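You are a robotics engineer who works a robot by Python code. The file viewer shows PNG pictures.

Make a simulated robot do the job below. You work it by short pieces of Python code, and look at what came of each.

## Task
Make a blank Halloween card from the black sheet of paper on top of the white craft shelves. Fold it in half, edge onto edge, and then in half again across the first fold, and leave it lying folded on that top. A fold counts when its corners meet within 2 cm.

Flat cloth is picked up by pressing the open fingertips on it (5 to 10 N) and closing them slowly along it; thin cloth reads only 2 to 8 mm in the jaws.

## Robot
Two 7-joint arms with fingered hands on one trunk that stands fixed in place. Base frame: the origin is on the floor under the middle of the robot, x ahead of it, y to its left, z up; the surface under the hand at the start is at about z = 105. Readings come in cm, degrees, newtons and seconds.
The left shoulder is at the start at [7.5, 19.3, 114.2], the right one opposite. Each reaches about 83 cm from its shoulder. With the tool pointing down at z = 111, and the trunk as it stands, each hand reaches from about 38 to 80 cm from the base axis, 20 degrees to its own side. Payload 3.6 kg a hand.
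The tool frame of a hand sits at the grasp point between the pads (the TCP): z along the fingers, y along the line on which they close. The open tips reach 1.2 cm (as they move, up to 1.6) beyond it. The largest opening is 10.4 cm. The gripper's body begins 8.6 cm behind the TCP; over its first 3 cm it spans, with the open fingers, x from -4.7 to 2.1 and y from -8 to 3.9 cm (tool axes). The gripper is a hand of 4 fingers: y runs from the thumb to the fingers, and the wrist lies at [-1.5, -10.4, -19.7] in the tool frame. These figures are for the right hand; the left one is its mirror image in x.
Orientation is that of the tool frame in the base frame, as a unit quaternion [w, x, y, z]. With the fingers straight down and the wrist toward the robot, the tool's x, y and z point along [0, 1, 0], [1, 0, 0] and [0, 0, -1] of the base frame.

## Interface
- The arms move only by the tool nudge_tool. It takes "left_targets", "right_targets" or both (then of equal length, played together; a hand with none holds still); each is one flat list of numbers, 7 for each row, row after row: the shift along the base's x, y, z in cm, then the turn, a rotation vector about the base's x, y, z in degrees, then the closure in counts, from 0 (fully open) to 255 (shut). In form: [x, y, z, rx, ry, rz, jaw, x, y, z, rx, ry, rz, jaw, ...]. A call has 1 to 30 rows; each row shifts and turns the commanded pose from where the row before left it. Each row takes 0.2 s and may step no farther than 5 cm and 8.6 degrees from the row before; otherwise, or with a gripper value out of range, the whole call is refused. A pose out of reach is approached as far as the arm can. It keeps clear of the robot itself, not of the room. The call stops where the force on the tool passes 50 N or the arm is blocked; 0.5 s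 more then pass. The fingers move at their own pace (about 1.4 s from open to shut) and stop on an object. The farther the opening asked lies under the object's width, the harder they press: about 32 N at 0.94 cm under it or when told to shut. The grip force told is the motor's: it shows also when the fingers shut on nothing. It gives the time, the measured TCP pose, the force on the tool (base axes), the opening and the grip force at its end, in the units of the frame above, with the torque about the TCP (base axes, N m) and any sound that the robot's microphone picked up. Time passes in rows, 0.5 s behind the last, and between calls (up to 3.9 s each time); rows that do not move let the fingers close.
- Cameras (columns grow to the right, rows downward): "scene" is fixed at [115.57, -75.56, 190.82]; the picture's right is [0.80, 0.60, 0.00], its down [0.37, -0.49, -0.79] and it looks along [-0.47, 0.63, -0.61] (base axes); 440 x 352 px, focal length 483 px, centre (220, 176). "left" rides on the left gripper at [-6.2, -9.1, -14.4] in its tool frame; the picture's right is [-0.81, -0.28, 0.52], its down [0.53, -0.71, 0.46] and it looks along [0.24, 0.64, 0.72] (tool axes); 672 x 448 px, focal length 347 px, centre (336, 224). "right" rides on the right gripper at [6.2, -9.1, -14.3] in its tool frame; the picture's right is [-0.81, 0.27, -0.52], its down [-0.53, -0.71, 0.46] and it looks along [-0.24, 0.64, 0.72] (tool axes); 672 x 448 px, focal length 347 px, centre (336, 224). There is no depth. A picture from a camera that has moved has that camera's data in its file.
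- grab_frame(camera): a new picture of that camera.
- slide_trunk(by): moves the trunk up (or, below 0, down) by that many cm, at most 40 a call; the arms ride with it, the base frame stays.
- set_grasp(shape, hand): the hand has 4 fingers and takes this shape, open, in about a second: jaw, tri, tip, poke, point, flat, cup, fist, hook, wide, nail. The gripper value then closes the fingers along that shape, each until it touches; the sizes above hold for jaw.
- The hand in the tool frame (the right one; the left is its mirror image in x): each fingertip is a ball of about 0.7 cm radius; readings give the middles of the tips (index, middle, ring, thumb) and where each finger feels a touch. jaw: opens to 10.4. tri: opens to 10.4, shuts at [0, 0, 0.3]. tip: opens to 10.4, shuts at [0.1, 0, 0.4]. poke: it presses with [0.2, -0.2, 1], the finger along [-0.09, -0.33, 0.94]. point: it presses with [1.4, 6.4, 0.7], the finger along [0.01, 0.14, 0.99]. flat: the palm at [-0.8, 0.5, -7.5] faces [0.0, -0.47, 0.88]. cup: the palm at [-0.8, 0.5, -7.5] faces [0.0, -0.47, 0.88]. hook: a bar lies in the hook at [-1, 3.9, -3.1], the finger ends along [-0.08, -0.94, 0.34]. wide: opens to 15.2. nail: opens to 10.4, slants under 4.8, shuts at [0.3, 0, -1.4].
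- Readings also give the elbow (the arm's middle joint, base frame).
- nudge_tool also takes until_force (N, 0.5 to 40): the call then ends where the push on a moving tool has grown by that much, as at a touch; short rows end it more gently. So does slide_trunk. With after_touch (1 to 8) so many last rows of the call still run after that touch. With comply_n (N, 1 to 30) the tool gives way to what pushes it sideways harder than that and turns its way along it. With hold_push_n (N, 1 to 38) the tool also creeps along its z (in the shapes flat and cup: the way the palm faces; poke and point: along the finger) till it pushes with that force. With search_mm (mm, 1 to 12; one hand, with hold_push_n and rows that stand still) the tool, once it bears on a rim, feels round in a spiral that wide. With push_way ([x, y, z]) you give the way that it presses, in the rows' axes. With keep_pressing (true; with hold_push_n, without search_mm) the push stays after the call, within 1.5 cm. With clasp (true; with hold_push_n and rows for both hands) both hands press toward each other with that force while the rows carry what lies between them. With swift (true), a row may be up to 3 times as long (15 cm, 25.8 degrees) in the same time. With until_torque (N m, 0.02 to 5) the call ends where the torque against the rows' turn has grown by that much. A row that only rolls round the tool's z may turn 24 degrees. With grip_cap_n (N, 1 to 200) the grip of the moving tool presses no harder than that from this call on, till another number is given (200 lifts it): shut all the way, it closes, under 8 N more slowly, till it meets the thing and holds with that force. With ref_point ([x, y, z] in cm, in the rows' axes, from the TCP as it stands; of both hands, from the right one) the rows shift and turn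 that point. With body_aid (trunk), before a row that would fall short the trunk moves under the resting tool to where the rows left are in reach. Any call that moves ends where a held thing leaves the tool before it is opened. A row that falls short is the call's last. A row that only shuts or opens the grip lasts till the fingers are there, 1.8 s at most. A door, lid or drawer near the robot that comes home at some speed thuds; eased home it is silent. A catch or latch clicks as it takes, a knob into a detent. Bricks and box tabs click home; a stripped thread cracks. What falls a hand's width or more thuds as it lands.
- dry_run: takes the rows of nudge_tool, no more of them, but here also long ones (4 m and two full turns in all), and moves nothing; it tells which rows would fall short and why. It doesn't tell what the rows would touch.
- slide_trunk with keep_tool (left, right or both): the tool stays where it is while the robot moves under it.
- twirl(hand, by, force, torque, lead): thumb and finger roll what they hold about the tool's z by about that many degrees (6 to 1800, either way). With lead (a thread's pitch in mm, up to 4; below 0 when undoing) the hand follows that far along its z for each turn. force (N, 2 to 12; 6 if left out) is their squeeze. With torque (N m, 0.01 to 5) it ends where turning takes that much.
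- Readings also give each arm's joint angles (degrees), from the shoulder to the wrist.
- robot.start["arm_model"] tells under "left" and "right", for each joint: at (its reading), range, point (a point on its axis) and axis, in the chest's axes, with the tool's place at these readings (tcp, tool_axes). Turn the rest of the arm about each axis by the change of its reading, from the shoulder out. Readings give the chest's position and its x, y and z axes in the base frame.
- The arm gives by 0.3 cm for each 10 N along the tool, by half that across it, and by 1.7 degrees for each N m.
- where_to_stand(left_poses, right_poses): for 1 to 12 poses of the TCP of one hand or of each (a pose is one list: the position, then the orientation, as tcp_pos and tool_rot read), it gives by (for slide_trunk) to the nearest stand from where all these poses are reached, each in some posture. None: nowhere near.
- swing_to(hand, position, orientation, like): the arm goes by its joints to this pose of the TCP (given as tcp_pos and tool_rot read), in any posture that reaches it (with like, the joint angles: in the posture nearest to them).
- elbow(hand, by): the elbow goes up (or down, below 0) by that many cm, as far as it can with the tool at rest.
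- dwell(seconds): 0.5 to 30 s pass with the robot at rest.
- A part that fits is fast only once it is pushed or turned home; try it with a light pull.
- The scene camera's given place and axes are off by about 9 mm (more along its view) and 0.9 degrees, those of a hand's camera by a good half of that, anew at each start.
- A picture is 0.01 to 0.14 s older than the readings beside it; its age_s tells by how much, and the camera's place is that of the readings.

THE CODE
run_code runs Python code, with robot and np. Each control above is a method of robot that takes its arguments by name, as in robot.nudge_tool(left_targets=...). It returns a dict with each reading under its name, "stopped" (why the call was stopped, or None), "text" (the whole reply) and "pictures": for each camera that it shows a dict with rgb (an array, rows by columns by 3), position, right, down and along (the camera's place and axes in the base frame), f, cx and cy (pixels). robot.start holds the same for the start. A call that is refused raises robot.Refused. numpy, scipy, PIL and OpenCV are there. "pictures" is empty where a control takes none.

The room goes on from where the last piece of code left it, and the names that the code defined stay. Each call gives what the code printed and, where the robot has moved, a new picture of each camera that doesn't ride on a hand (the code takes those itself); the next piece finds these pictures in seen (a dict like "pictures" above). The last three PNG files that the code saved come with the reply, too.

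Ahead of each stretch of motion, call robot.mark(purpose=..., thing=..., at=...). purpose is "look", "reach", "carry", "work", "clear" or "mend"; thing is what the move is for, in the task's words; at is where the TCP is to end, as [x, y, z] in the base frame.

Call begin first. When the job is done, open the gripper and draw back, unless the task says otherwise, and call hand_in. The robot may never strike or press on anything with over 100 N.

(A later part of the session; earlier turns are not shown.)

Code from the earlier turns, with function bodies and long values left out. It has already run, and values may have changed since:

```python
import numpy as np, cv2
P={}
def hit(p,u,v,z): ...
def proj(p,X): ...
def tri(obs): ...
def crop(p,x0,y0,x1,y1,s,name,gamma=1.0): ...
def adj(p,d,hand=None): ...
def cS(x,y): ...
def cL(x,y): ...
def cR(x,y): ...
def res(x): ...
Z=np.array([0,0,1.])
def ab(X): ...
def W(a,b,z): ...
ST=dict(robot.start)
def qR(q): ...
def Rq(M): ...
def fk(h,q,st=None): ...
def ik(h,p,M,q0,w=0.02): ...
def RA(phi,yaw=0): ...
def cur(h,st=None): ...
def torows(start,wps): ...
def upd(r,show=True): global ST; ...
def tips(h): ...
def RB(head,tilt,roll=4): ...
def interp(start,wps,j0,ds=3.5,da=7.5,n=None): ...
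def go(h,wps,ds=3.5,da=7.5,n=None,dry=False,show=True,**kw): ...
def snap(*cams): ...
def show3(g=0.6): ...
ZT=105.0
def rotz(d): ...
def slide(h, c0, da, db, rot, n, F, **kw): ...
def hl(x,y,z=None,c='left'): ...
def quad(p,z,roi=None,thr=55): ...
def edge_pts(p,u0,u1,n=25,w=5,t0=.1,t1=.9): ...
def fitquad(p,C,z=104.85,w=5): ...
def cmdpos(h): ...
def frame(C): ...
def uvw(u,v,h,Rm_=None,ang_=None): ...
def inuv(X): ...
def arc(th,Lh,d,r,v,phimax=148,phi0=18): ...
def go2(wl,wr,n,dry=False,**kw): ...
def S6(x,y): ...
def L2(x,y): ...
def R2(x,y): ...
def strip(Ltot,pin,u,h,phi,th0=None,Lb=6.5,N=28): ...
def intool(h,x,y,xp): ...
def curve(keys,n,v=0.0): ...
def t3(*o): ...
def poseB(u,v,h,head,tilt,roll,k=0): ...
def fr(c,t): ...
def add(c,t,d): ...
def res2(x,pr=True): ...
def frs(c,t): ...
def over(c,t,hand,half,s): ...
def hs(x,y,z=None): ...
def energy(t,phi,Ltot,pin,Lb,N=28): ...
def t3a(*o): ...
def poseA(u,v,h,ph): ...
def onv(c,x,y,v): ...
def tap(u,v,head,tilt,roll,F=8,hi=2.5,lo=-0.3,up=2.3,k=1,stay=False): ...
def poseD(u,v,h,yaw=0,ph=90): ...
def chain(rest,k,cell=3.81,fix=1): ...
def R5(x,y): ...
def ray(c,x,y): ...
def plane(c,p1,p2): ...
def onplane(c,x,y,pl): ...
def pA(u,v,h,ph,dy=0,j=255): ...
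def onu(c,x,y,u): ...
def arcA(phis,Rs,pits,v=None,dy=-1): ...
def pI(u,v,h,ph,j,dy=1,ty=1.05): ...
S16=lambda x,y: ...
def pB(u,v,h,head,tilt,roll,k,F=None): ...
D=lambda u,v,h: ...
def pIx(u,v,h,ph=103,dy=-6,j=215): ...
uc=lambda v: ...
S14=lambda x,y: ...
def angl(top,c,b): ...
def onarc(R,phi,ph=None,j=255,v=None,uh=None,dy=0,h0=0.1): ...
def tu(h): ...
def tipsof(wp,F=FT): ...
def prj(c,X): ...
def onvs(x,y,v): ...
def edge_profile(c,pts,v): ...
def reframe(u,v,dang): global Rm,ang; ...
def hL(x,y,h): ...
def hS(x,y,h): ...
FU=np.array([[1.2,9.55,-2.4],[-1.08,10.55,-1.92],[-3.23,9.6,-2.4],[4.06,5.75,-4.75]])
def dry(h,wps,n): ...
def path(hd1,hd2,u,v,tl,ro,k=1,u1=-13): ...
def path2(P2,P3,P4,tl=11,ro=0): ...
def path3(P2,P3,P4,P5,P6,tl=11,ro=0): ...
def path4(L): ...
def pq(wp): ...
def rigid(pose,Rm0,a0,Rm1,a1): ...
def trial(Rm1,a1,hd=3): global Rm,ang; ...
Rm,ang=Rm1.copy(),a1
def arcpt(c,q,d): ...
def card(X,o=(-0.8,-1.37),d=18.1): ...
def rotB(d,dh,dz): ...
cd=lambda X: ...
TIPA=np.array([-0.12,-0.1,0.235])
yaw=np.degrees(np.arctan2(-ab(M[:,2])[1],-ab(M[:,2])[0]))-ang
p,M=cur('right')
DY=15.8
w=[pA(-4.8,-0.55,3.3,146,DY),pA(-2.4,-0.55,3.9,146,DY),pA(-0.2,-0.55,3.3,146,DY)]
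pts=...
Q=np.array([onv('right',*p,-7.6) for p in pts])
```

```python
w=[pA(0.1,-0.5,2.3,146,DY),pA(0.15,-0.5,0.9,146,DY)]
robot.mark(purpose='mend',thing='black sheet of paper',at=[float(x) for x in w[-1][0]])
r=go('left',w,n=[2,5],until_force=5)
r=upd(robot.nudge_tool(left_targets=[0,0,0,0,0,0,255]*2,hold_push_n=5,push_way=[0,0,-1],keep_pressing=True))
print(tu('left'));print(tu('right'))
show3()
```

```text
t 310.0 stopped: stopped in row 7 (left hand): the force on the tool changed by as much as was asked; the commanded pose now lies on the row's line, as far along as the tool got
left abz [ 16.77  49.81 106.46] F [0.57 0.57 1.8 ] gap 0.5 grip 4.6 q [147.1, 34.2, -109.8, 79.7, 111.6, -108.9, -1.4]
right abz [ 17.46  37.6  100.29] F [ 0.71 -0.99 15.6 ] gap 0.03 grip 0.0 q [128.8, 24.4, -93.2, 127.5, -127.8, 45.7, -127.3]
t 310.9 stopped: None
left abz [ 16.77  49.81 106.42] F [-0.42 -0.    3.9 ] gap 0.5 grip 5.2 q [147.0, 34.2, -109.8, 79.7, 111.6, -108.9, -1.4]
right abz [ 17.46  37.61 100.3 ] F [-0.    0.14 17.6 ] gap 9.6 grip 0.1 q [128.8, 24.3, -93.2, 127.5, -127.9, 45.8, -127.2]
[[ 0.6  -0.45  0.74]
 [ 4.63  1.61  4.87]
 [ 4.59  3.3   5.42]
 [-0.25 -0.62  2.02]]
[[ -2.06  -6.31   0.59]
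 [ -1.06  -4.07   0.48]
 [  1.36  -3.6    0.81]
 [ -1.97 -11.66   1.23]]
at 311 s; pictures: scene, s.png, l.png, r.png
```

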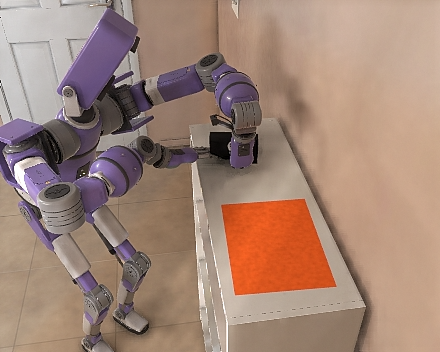

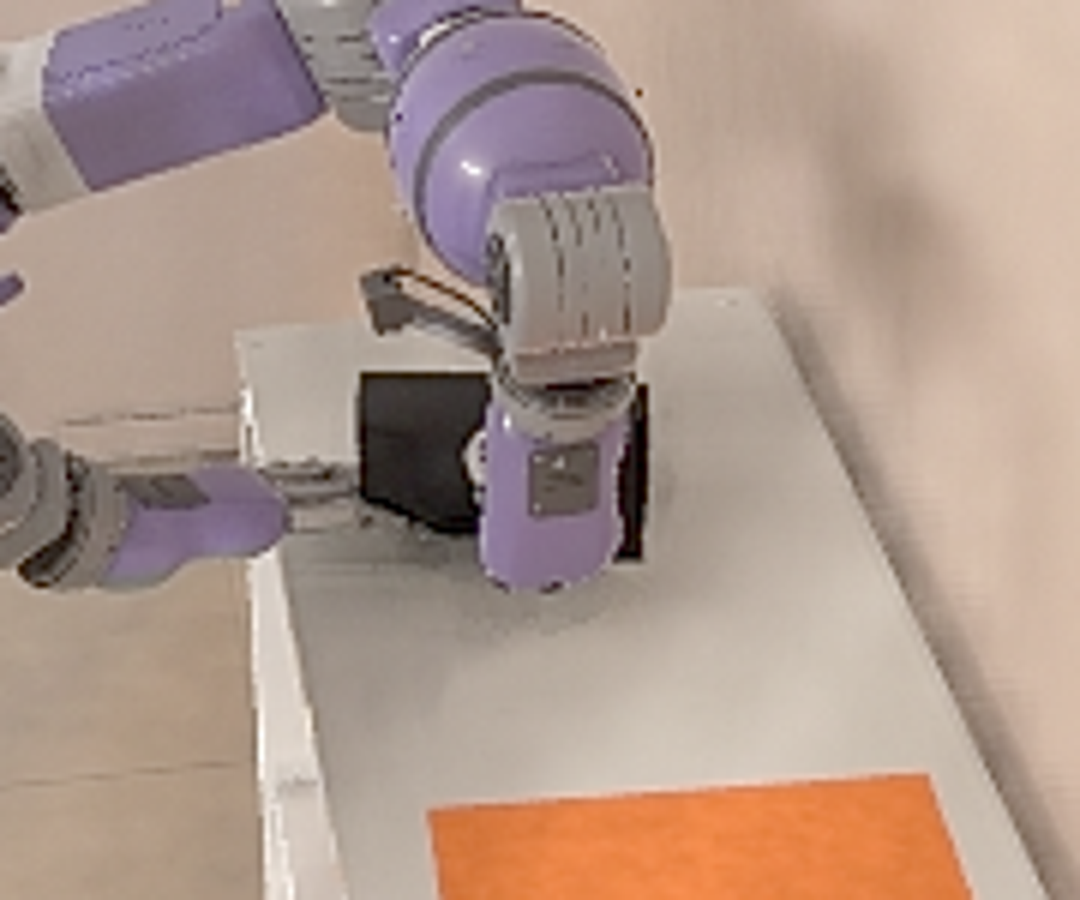

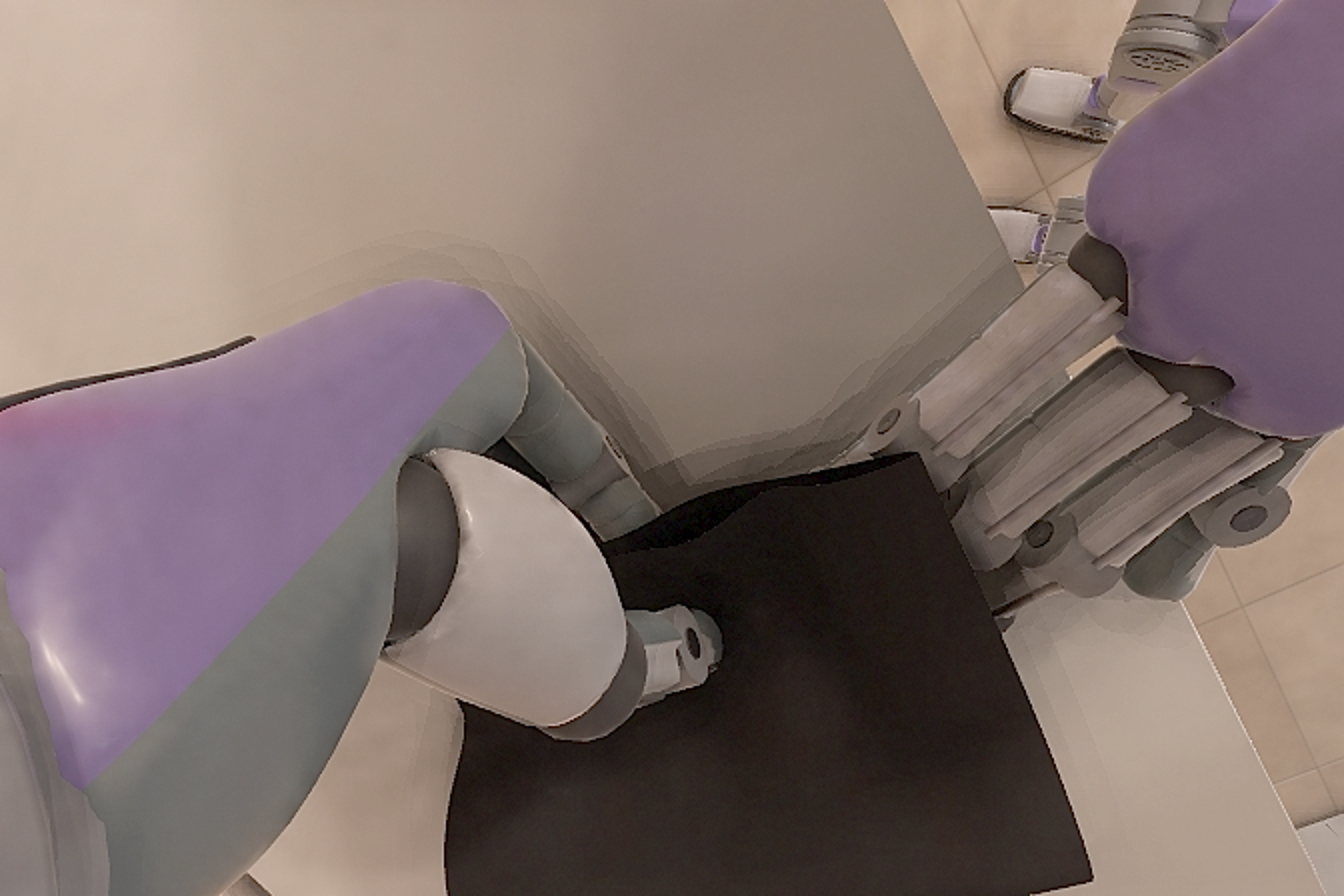

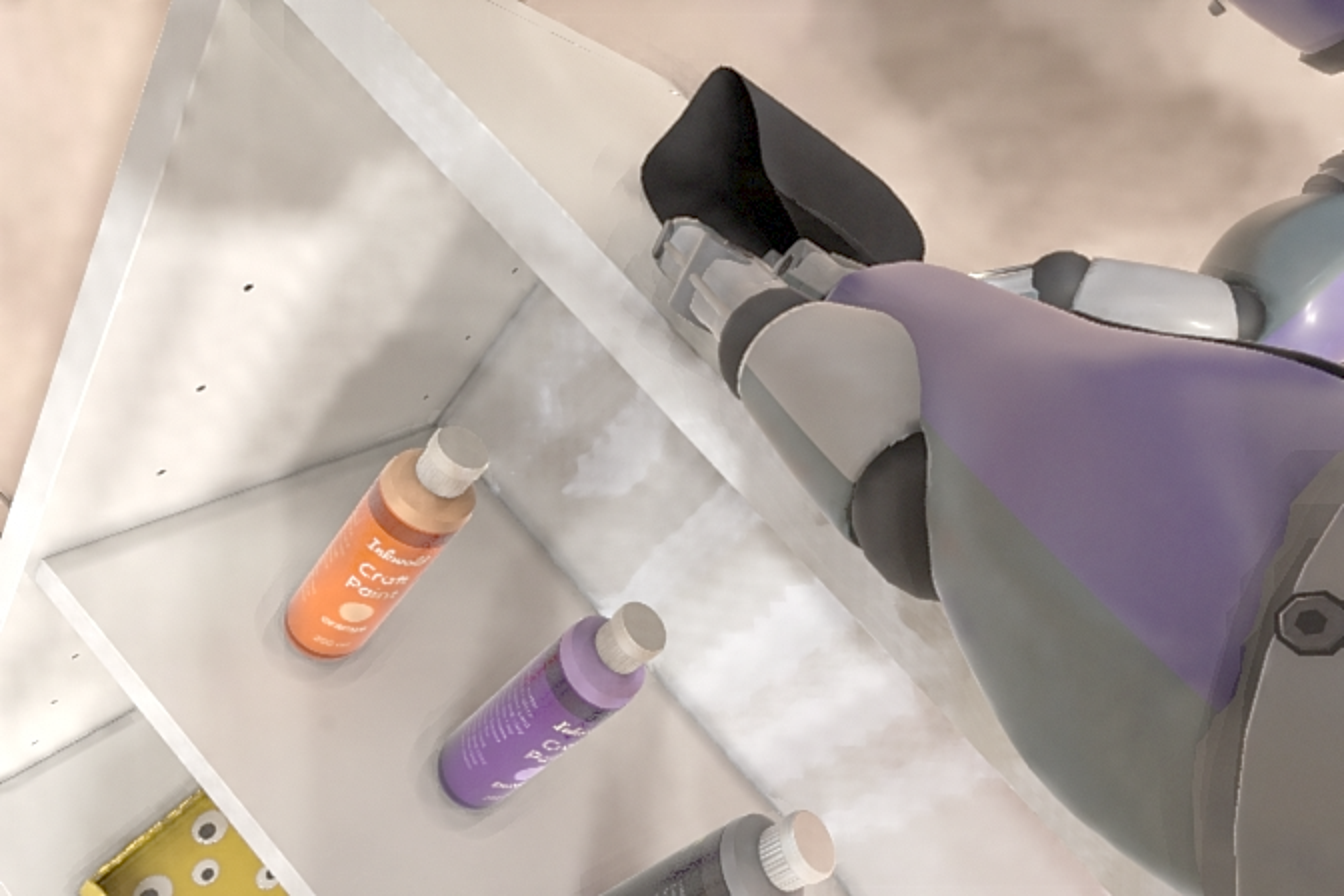

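```python
T1,e=t3(L2(1094,881),R2(726,67));print('top corner',T1,e)
print('near corner',t3(L2(918,453),S6(360,495)),[hL(918,453,h) for h in (3,4)])
import cv2
def contour(c,box,thr=None):
    x0,y0,x1,y1=box;g=P[c]['rgb'][y0:y1,x0:x1].astype(np.float32).mean(2)
    g=cv2.resize(g,None,fx=8,fy=8,interpolation=cv2.INTER_CUBIC)
    thr=thr or (np.percentile(g,5)+np.percentile(g,85))/2
    cs,_=cv2.findContours((g<thr).astype(np.uint8),cv2.RETR_EXTERNAL,cv2.CHAIN_APPROX_NONE)
    k=max(cs,key=len)[:,0,:];return np.c_[x0+(k[:,0]+.5)/8,y0+(k[:,1]+.5)/8]*2
K=contour('right',(310,20,470,135))
sel=K[(K[:,0]<730)&(K[:,1]<218)];sel=sel[np.argsort(-sel[:,1])][::28]
Q=np.array([onv('right',x,y,-7.8) for x,y in sel]);d=np.diff(Q[:,[0,2]],axis=0)
s=np.r_[0,np.cumsum(np.hypot(*d.T))]
for q,si,dd in zip(Q[1:],s[1:],d): print(np.round(q[[0,2]],2),round(si,2),round(np.degrees(np.arctan2(dd[1],-dd[0]))))
print([np.round(onv('right',*p,-7.8),2) for p in [(740,75),(752,105),(760,150),(775,190),(810,215),(860,262)]])
crop(P['right'],300,20,480,150,7,'r.png',0.3)
```

```text
top corner [-7.35 -7.75  4.51] [array([-1.3, -1.7]), array([ 0.1, -1.4])]
near corner (array([ 3.6, -6.7,  4. ]), [array([ 5.6, -1.3]), array([0.7, 0.1])]) [array([ 3.18, -6.66,  3.  ]), array([ 3.62, -6.49,  4.  ])]
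[-5.13  0.73] 1.09 138
[-6.15  0.03] 2.32 -35
[-6.41  0.08] 2.6 11
[-6.68  0.14] 2.87 11
[-6.92  0.21] 3.12 18
[-7.13  0.32] 3.36 28
[-7.33  0.43] 3.59 28
[-7.48  0.58] 3.8 48
[-7.57  0.78] 4.01 63
[-7.62  1.01] 4.25 77
[-7.64  1.26] 4.51 87
[-7.61  1.54] 4.79 95
[-7.58  1.82] 5.07 98
[-7.55  2.09] 5.34 95
[-7.52  2.36] 5.61 96
[-7.5   2.62] 5.87 95
[-7.51  2.86] 6.11 87
[-7.54  3.09] 6.34 83
[-7.56  3.32] 6.57 85
[-7.58  3.55] 6.8 87
[-7.57  3.79] 7.05 92
[-7.56  4.03] 7.29 90
[-7.48  4.27] 7.54 109
[-7.26  4.46] 7.83 138
[array([-6.72, -7.8 ,  4.58]), array([-5.78, -7.8 ,  4.27]), array([-4.65, -7.8 ,  3.6 ]), array([-3.45, -7.8 ,  3.17]), array([-2.14, -7.8 ,  3.41]), array([-0.14, -7.8 ,  3.53])]
at 311 s; pictures: r.png
```

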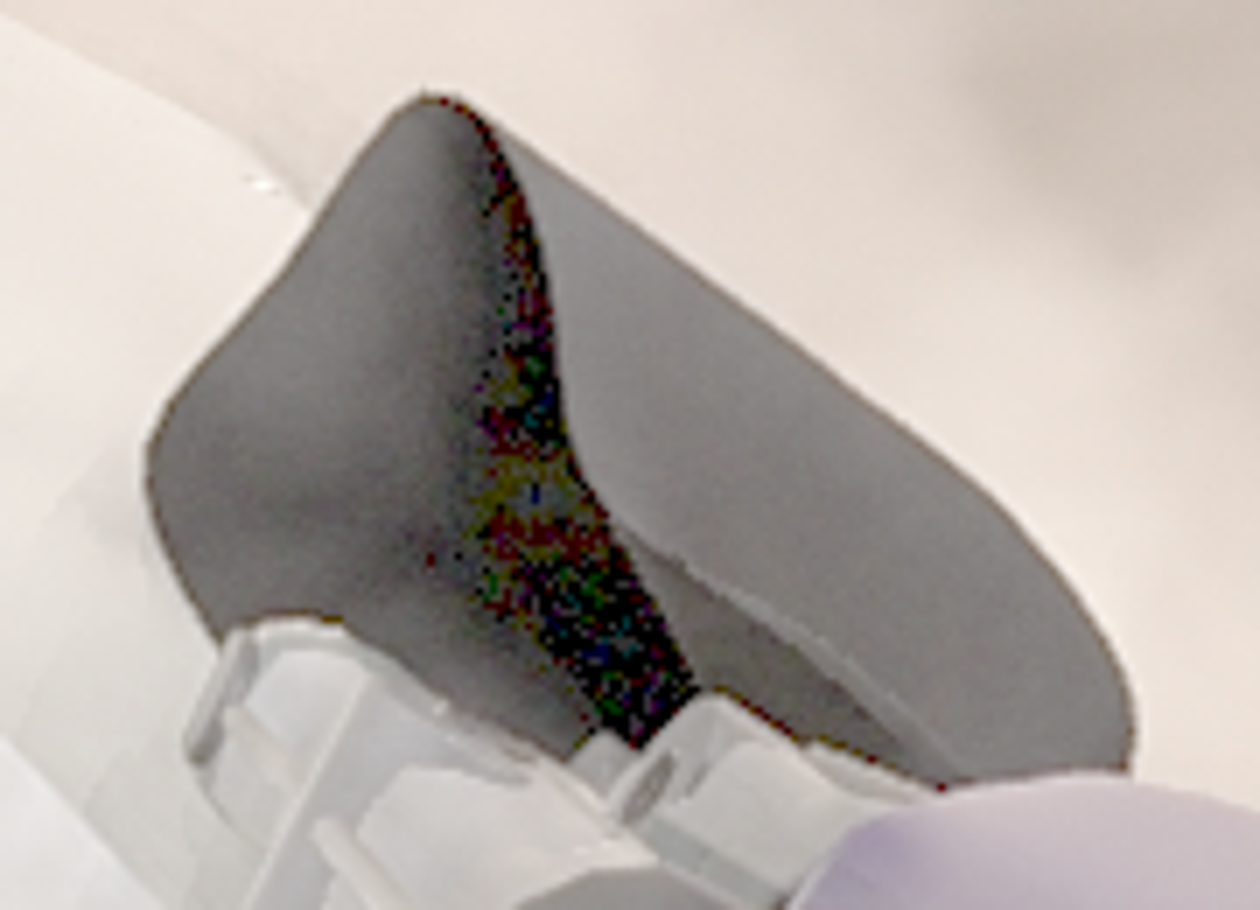

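```python
p,M=cur('right')
w=[(p+D(0.1,-0.2,1.0),M,0),(p+D(1.2,-2.0,1.5),M,0),(p+D(2.6,-5.2,1.9),M,0)]
w2=[pB(0.5,-10.0,5.2,34,13,0,1,FU),pB(-4.5,-8.0,7.0,30,12,6,1,FU),pB(-6.3,-3.0,6.6,26,11,12,1,FU),pB(-6.3,1.0,6.3,25,11,15,1,FU),pB(-6.4,1.0,2.5,25,11,12,1,FU),pB(-6.6,1.0,1.0,25,11,-3,1,FU)]
print(dry('right',w+w2,[2,2,2,2,2,2,2,3,3]))
print(tipsof(w2[-3],FU),tipsof(w2[-1],FU))
robot.mark(purpose='mend',thing='black sheet of paper',at=[float(x) for x in w[-1][0]])
r=go('right',w,n=[3,2,3])
print(tu('left'));print(tu('right'))
show3()
```

```text
every row is in reach
[[-7.79 -0.91  7.05]
 [-6.3   1.    6.3 ]
 [-3.93  0.95  5.92]
 [-8.2  -5.87  8.89]] [[-8.21 -0.96  1.05]
 [-6.6   1.    1.  ]
 [-4.22  0.95  1.29]
 [-9.02 -6.11  2.03]]
t 313.0 stopped: None
left abz [ 16.81  49.91 106.31] F [ 0.21 -0.92  5.  ] gap 0.55 grip 5.1 q [147.0, 34.2, -109.7, 79.7, 111.6, -108.8, -1.3]
right abz [ 18.93  31.87 101.46] F [ 0.21 -0.21  1.1 ] gap 9.6 grip 0.1 q [132.5, 33.1, -91.9, 137.4, -121.0, 48.3, -128.6]
[[ 0.7  -0.51  0.62]
 [ 4.64  1.71  4.76]
 [ 4.61  3.41  5.31]
 [-0.3  -0.69  1.89]]
[[  0.52 -11.44   1.33]
 [  1.73  -9.43   0.68]
 [  4.01  -8.61   1.55]
 [  0.66 -16.65   2.19]]
at 313 s; pictures: scene, s.png, l.png, r.png
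```

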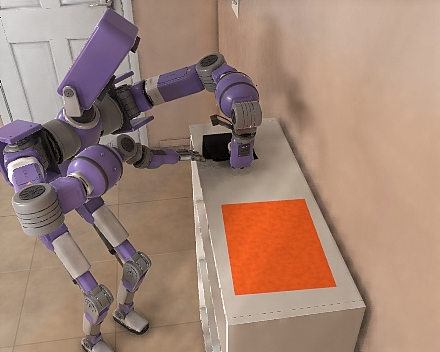

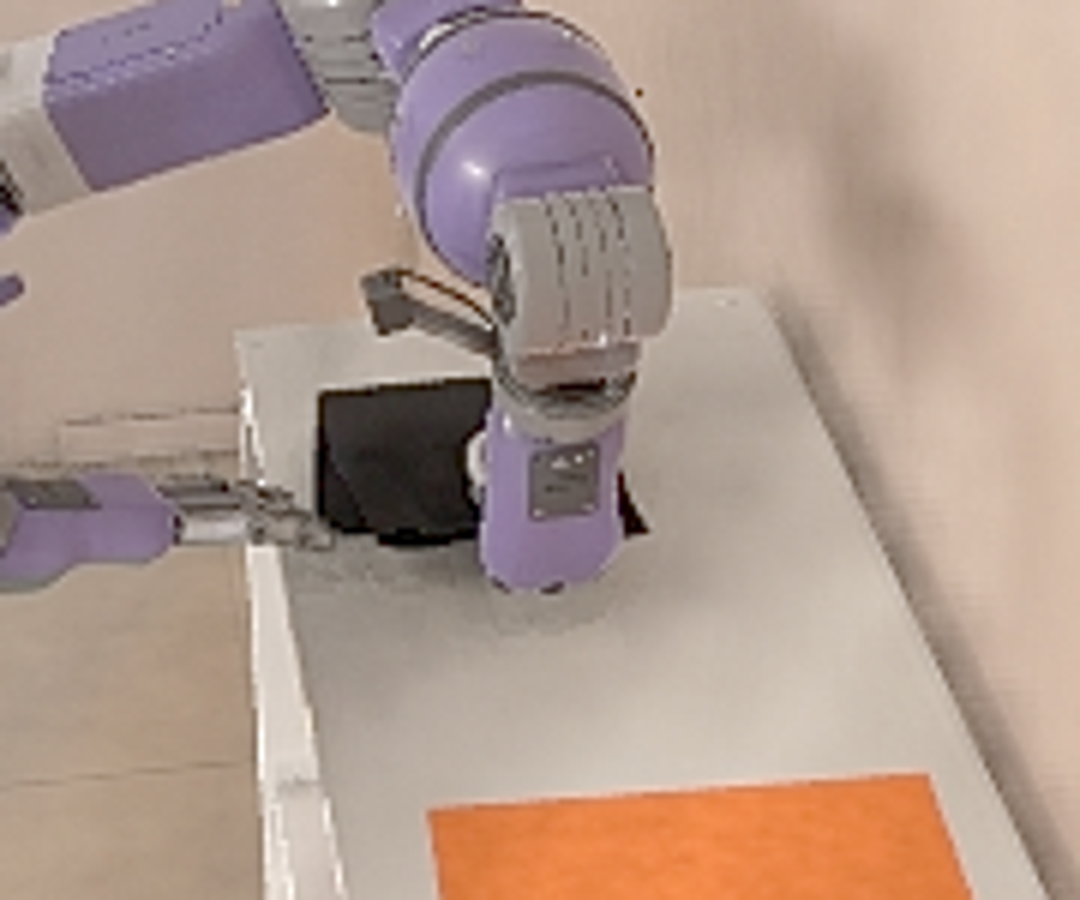

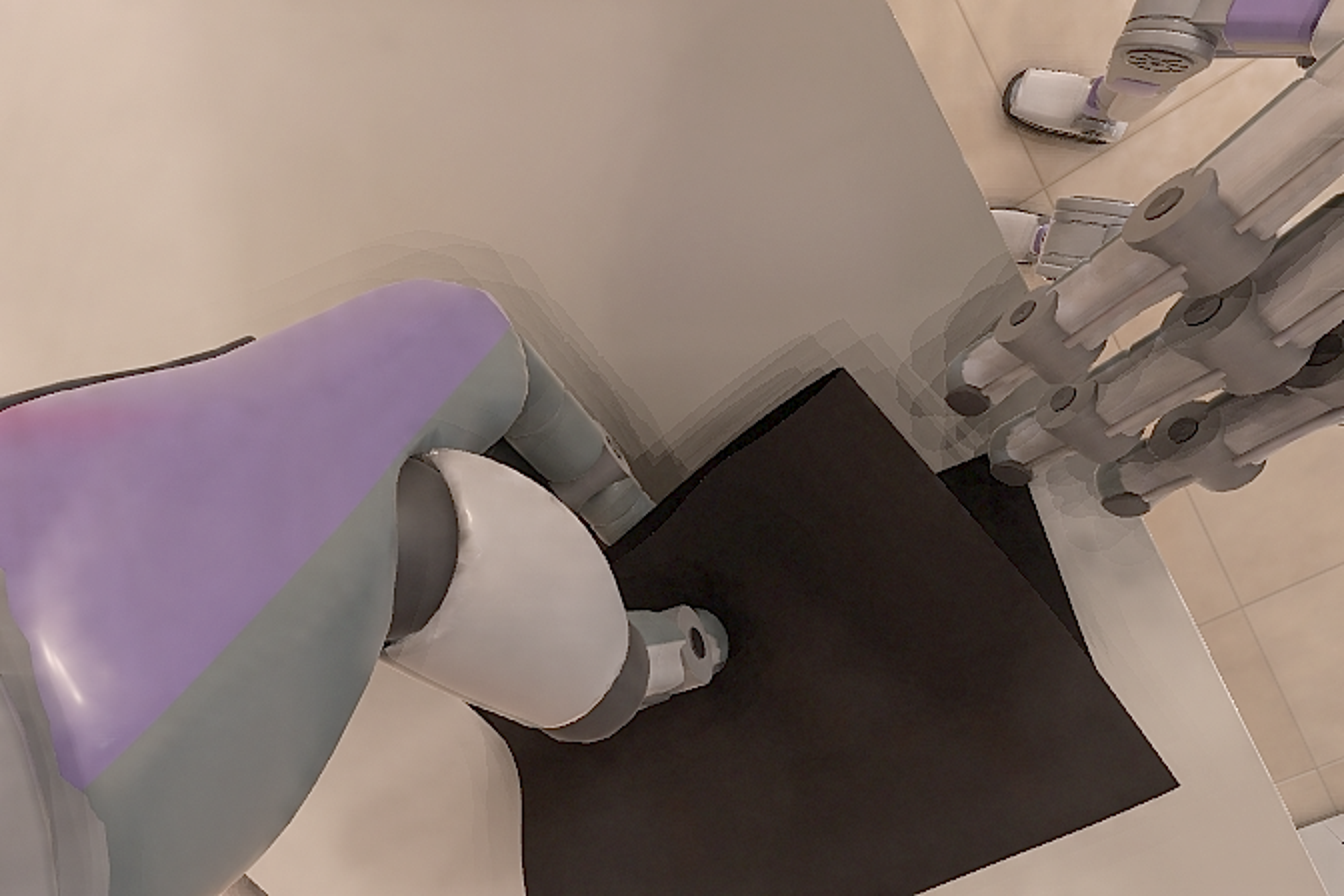

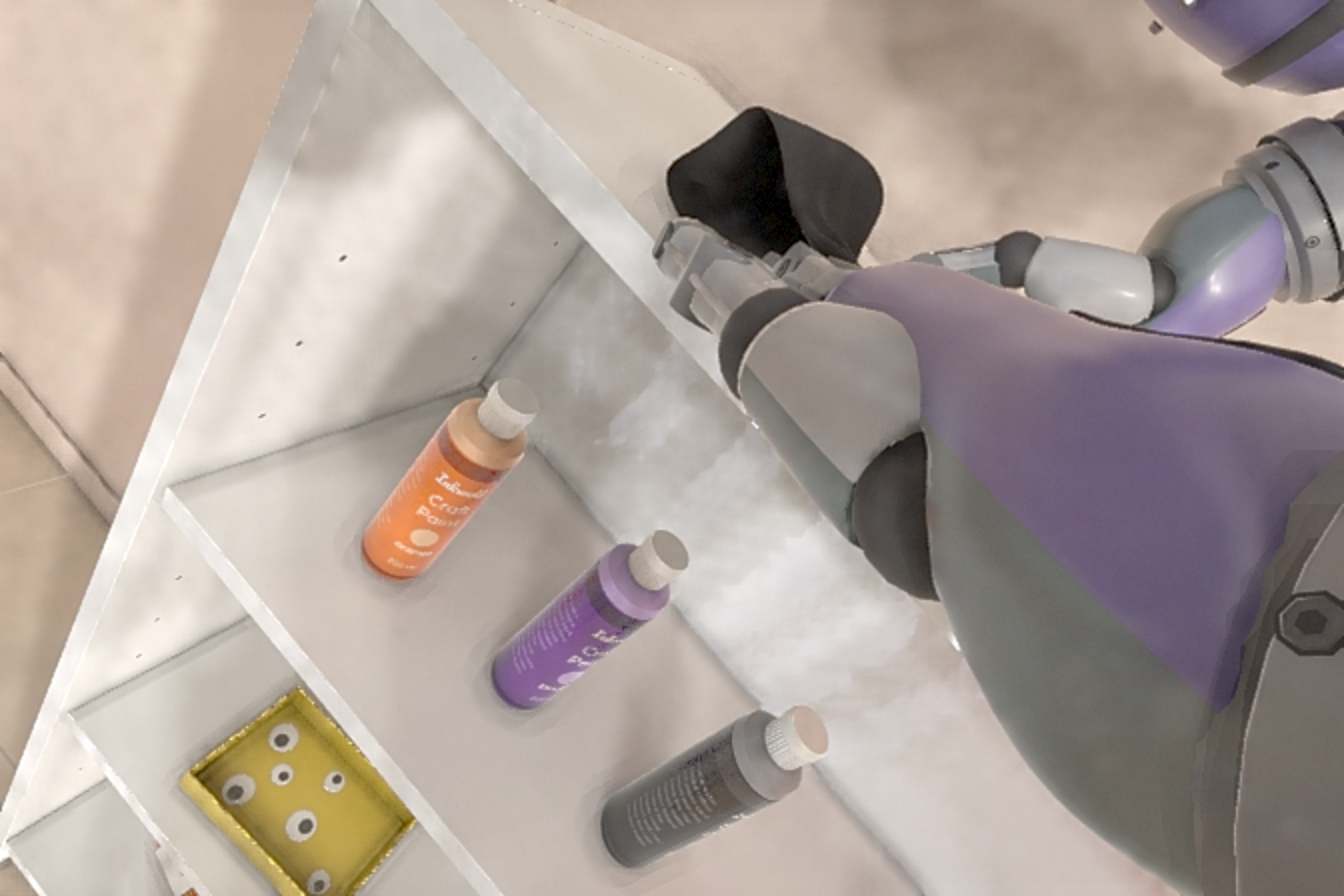

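```python
print('top corner',t3(L2(1180,786),R2(760,107)))
print('flap near corner',t3(L2(841,368),S6(383,545)),[hL(841,368,h) for h in (2,3)])
print('base',[hL(x,y,0.1) for x,y in [(937,473),(988,455),(1030,490),(1060,570),(1090,655)]])
print('base prof',[np.round(inuv(hit(P['right'],x/2,y/2,ZT+0.05)),2) for x,y in [(680,218),(670,198)]])
print('far',hS(649,532,0.3),hS(649,532,2),hS(622,480,0.3))
print(ST['right_fingertips'])
crop(P['left'],230,140,620,448,4,'l.png',0.3)
crop(P['scene'],195,110,275,170,14,'s.png',0.35)
```

```text
top corner (array([-4.89, -9.72,  4.54]), [array([-1.4, -1.7]), array([ 0.1, -1.2])])
flap near corner (array([ 5.36, -5.61,  2.33]), [array([-0.3,  0.1]), array([-0.1, -0. ])]) [array([ 5.27, -5.66,  2.  ]), array([ 5.54, -5.56,  3.  ])]
base [array([ 1.4 , -7.38,  0.1 ]), array([ 1.48, -8.65,  0.1 ]), array([ 0.25, -9.44,  0.1 ]), array([-2.22, -9.76,  0.1 ]), array([ -5.05, -10.08,   0.1 ])]
base prof [array([-4.48, -9.8 ,  0.05]), array([-5.65, -9.31,  0.05])]
far [0.33 7.4  0.3 ] [2.72 7.4  2.  ] [-4.2   5.87  0.3 ]
[[1.21, 9.55, -2.5], [-0.92, 10.18, -1.51], [-3.29, 9.68, -2.39], [4.17, 5.74, -4.65]]
at 313 s; pictures: l.png, s.png
```

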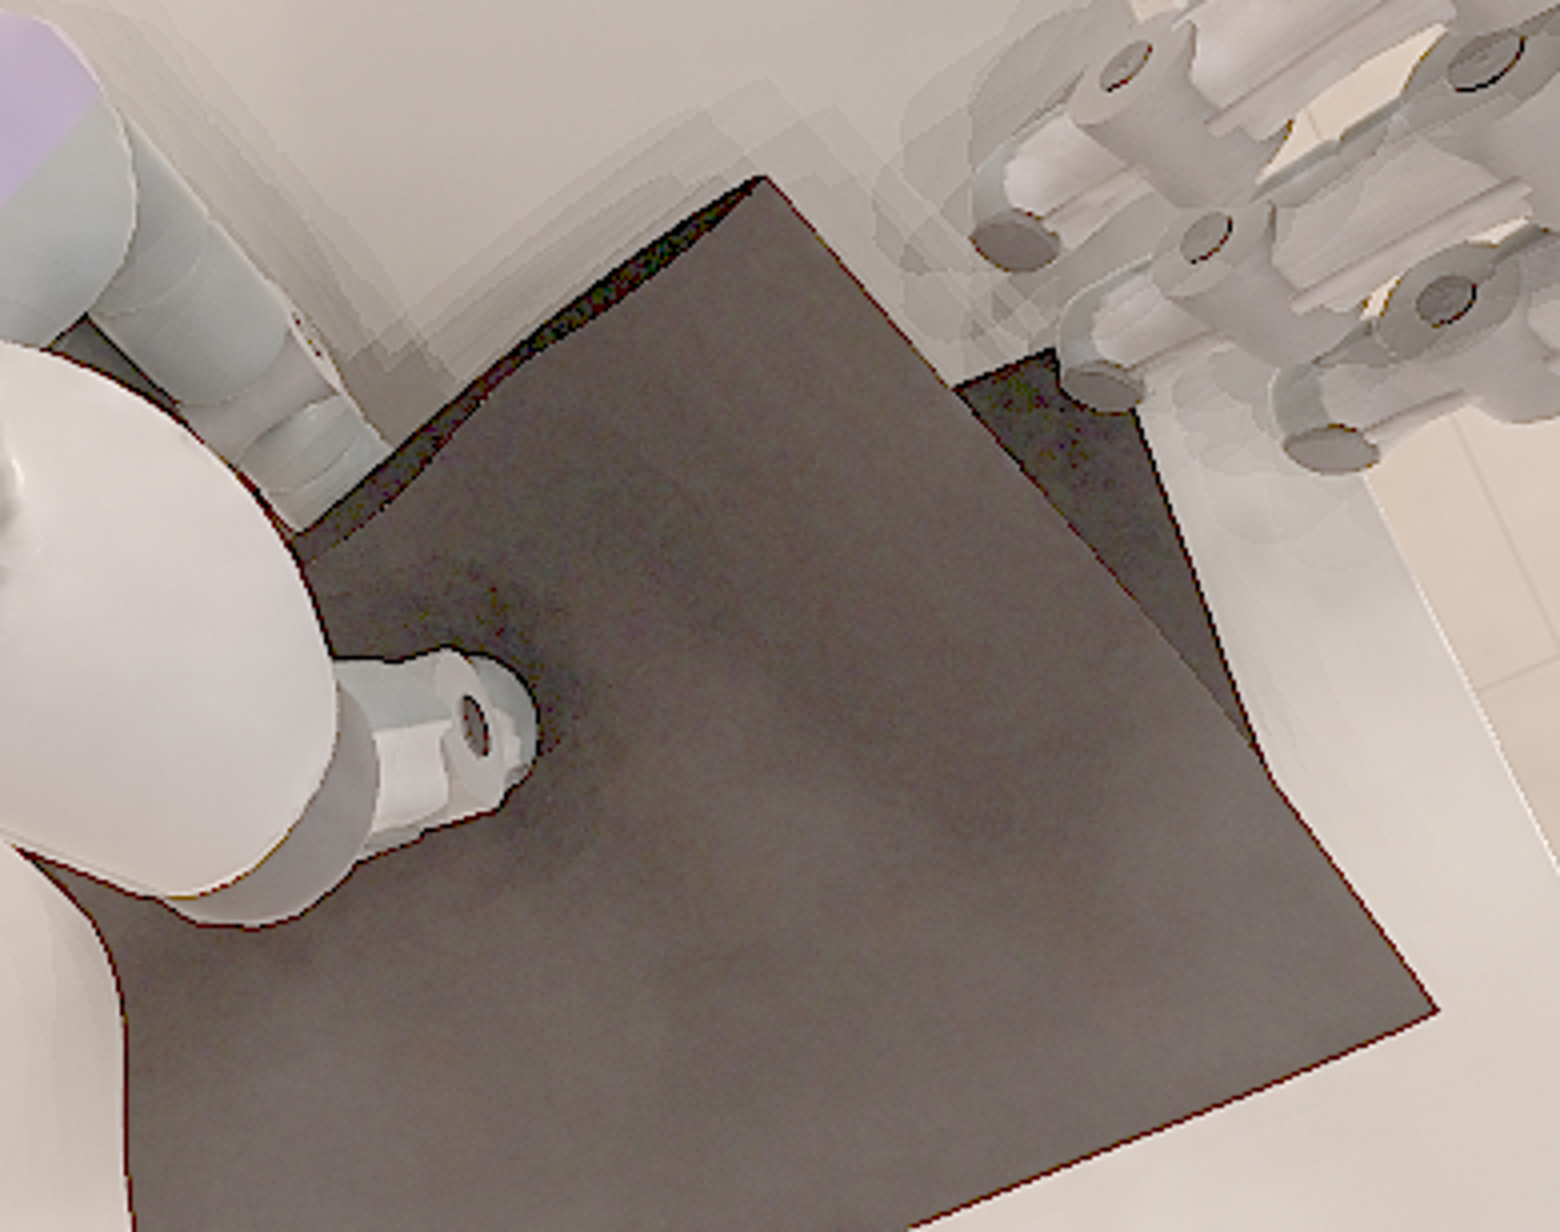

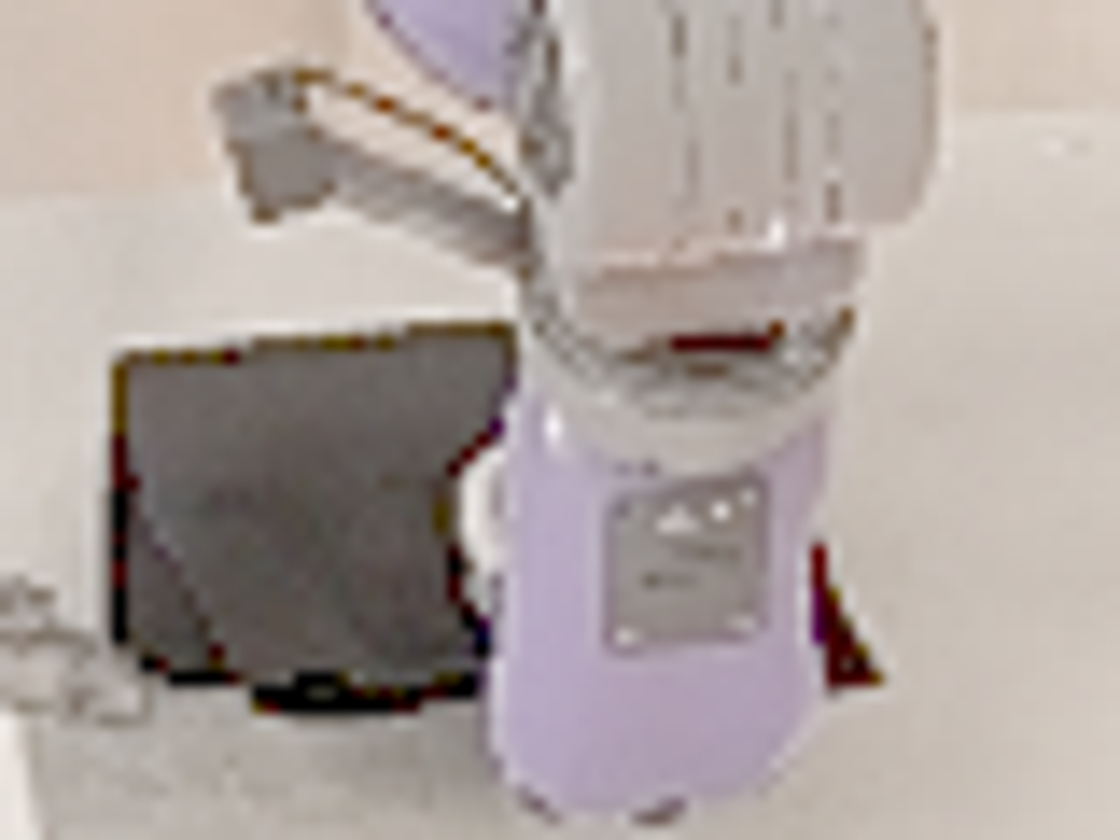

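```python
p,M=cur('right')
w=[(p+D(-0.3,0,1.6),M,0)]
robot.mark(purpose='mend',thing='black sheet of paper',at=[float(x) for x in w[-1][0]])
r=go('right',w,n=[3])
print(tu('left'));print(tu('right'))
show3()
```

```text
t 314.1 stopped: None
left abz [ 16.81  49.91 106.29] F [0.21 0.21 5.2 ] gap 0.56 grip 5.5 q [147.0, 34.2, -109.7, 79.8, 111.6, -108.8, -1.2]
right abz [ 18.47  31.86 102.9 ] F [-0.71 -0.28 -0.5 ] gap 9.6 grip 0.0 q [134.7, 32.3, -90.4, 136.9, -117.5, 49.1, -128.8]
[[ 0.59 -0.48  0.7 ]
 [ 4.64  1.73  4.74]
 [ 4.59  3.42  5.29]
 [-0.29 -0.7   1.87]]
[[  0.05 -11.53   2.71]
 [  1.21  -9.16   2.54]
 [  3.55  -8.7    2.93]
 [  0.2  -16.73   3.61]]
at 314 s; pictures: scene, s.png, l.png, r.png
```

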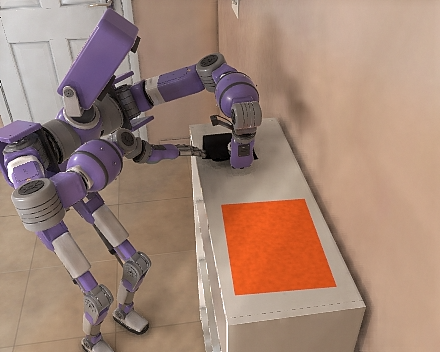

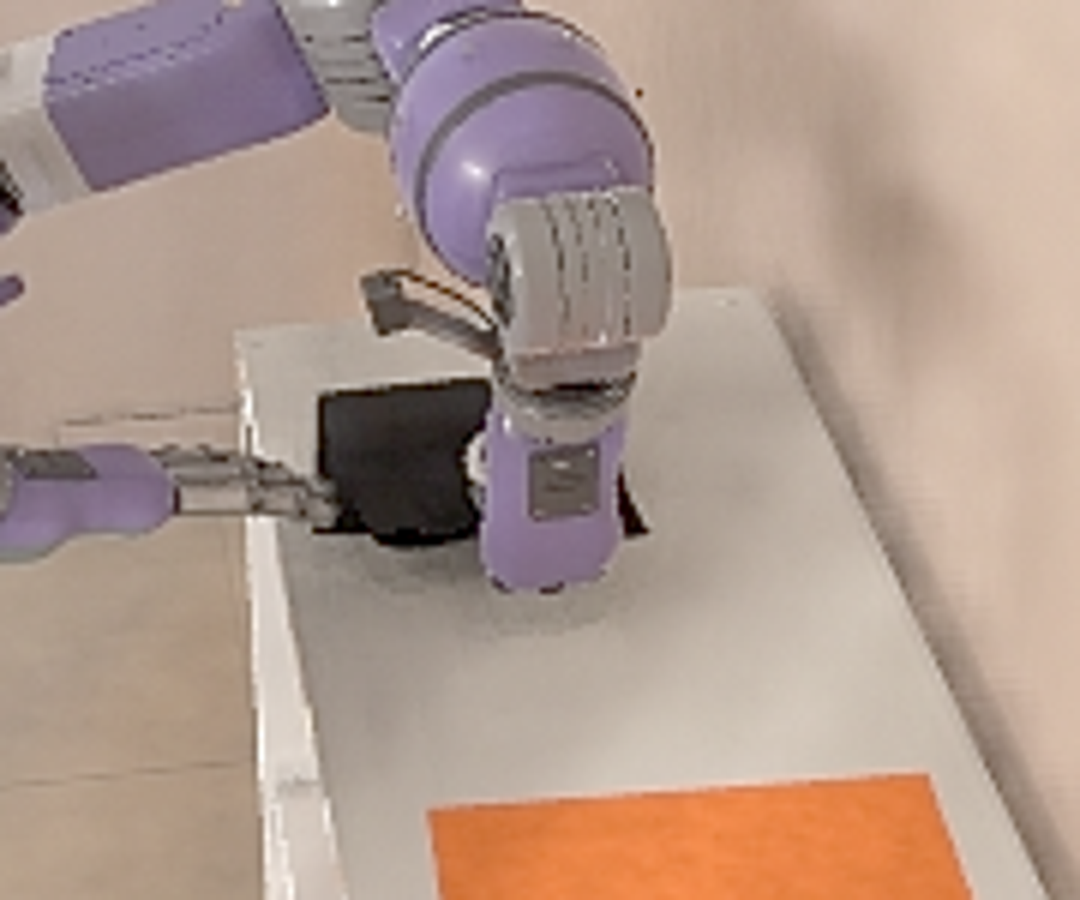

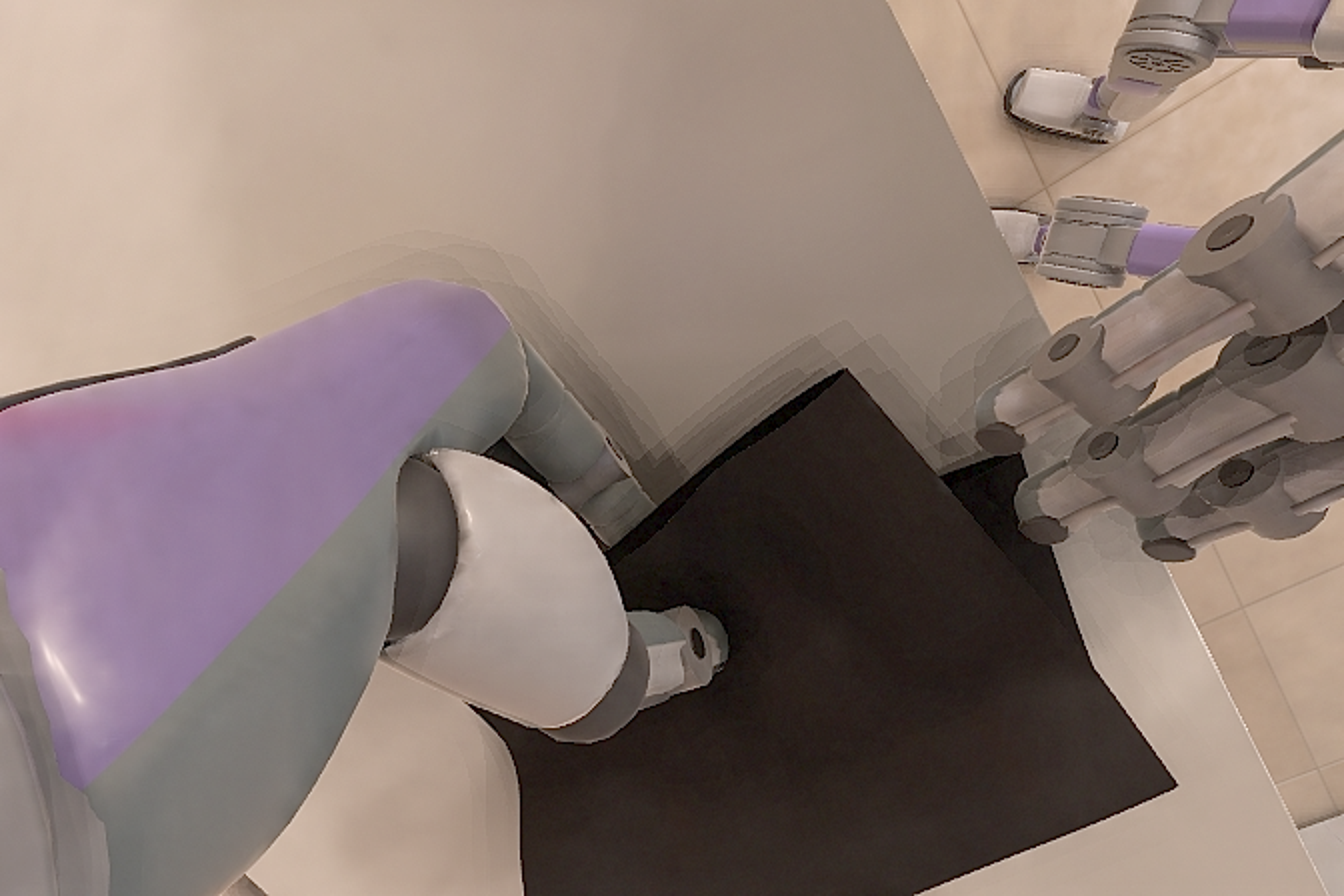

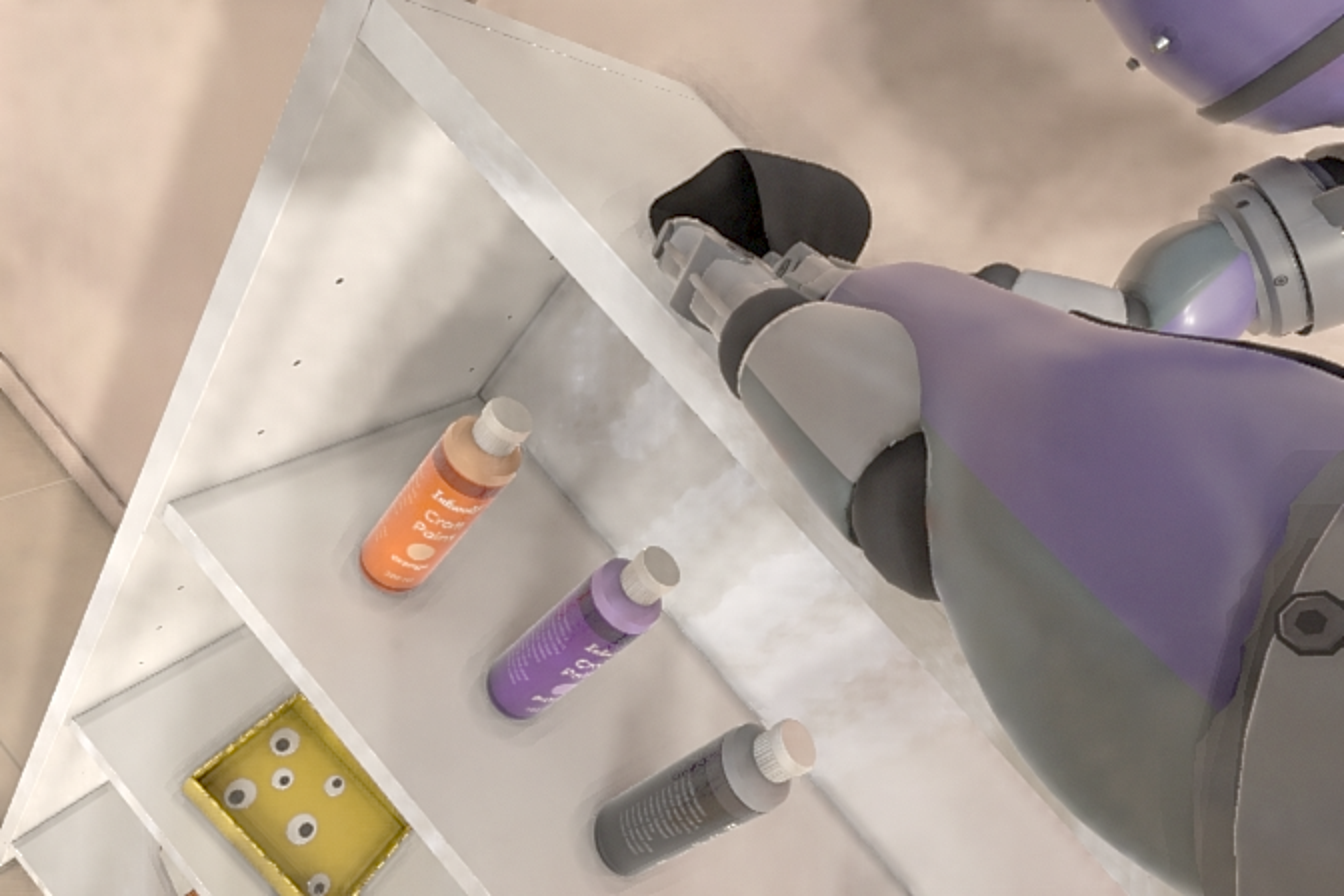

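```python
FC=np.array(ST['right_fingertips'])
print(hL(1021,453,0.3),hL(942,475,0.3),hL(1092,660,0.2))
w=[pB(0.6,-8.6,1.7,36,15,0,1,FC),pB(0.55,-8.55,-0.3,36,15,0,1,FC)]
print(tipsof(w[-1],FC))
robot.mark(purpose='mend',thing='black sheet of paper',at=[float(x) for x in w[-1][0]])
r=go('right',w,n=[2,6],until_force=7)
print(tu('right'))
sl,sr=cur('left'),cur('right')
c0=sl[0]+sl[1]@np.array(ST['left_fingertips'][0])
def yawA(d,dz):
    Rr=rotz(d);return (c0+Rr@(sl[0]-c0)+Z*dz,Rr@sl[1],255)
wl=[yawA(0,0.13),yawA(-7,0.13)]
wr=[(sr[0]-Z*0.2,sr[1],0),(sr[0]-Z*0.2+D(-0.25,2.0,0),sr[1],0)]
robot.mark(purpose='mend',thing='black sheet of paper',at=[float(x) for x in wr[-1][0]])
r=go2(wl,wr,([2,5],[2,5]))
print(tu('left'));print(tu('right'))
show3()
```

```text
[ 1.42 -9.34  0.3 ] [ 1.43 -7.45  0.3 ] [ -5.09 -10.06   0.2 ]
[[ -0.64 -10.88   0.06]
 [  0.55  -8.55  -0.3 ]
 [  2.91  -8.11  -0.01]
 [ -0.57 -16.01   1.3 ]]
t 316.2 stopped: None
left abz [ 16.81  49.89 106.29] F [-0.64  1.91  5.5 ] gap 0.56 grip 5.9 q [146.8, 34.2, -109.8, 79.9, 111.5, -108.6, -1.2]
right abz [ 17.48  32.33 100.86] F [-0.78 -1.34  5.5 ] gap 9.6 grip 0.0 q [131.8, 30.0, -92.2, 135.3, -119.5, 48.3, -126.0]
[[ -0.84 -10.84   0.68]
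 [  0.25  -8.56   0.69]
 [  2.77  -8.07   0.63]
 [ -0.62 -16.1    1.76]]
t 318.1 stopped: None
left abz [ 16.57  49.75 106.39] F [0.49 1.48 0.7 ] gap 0.56 grip 4.8 q [146.9, 34.4, -108.8, 82.4, 109.8, -108.7, -6.0]
right abz [ 17.77  34.29 100.96] F [-0.57 -4.38 11.4 ] gap 0.0 grip 0.1 q [130.4, 28.6, -92.3, 131.8, -121.1, 46.6, -127.5]
[[ 0.39 -0.59  0.73]
 [ 4.68  0.99  4.82]
 [ 4.85  2.67  5.37]
 [-0.33 -0.73  1.92]]
[[ -0.81  -9.05   0.57]
 [  0.17  -6.88   0.8 ]
 [  2.56  -6.3    0.94]
 [ -0.73 -14.3    1.97]]
at 318 s; pictures: scene, s.png, l.png, r.png
```

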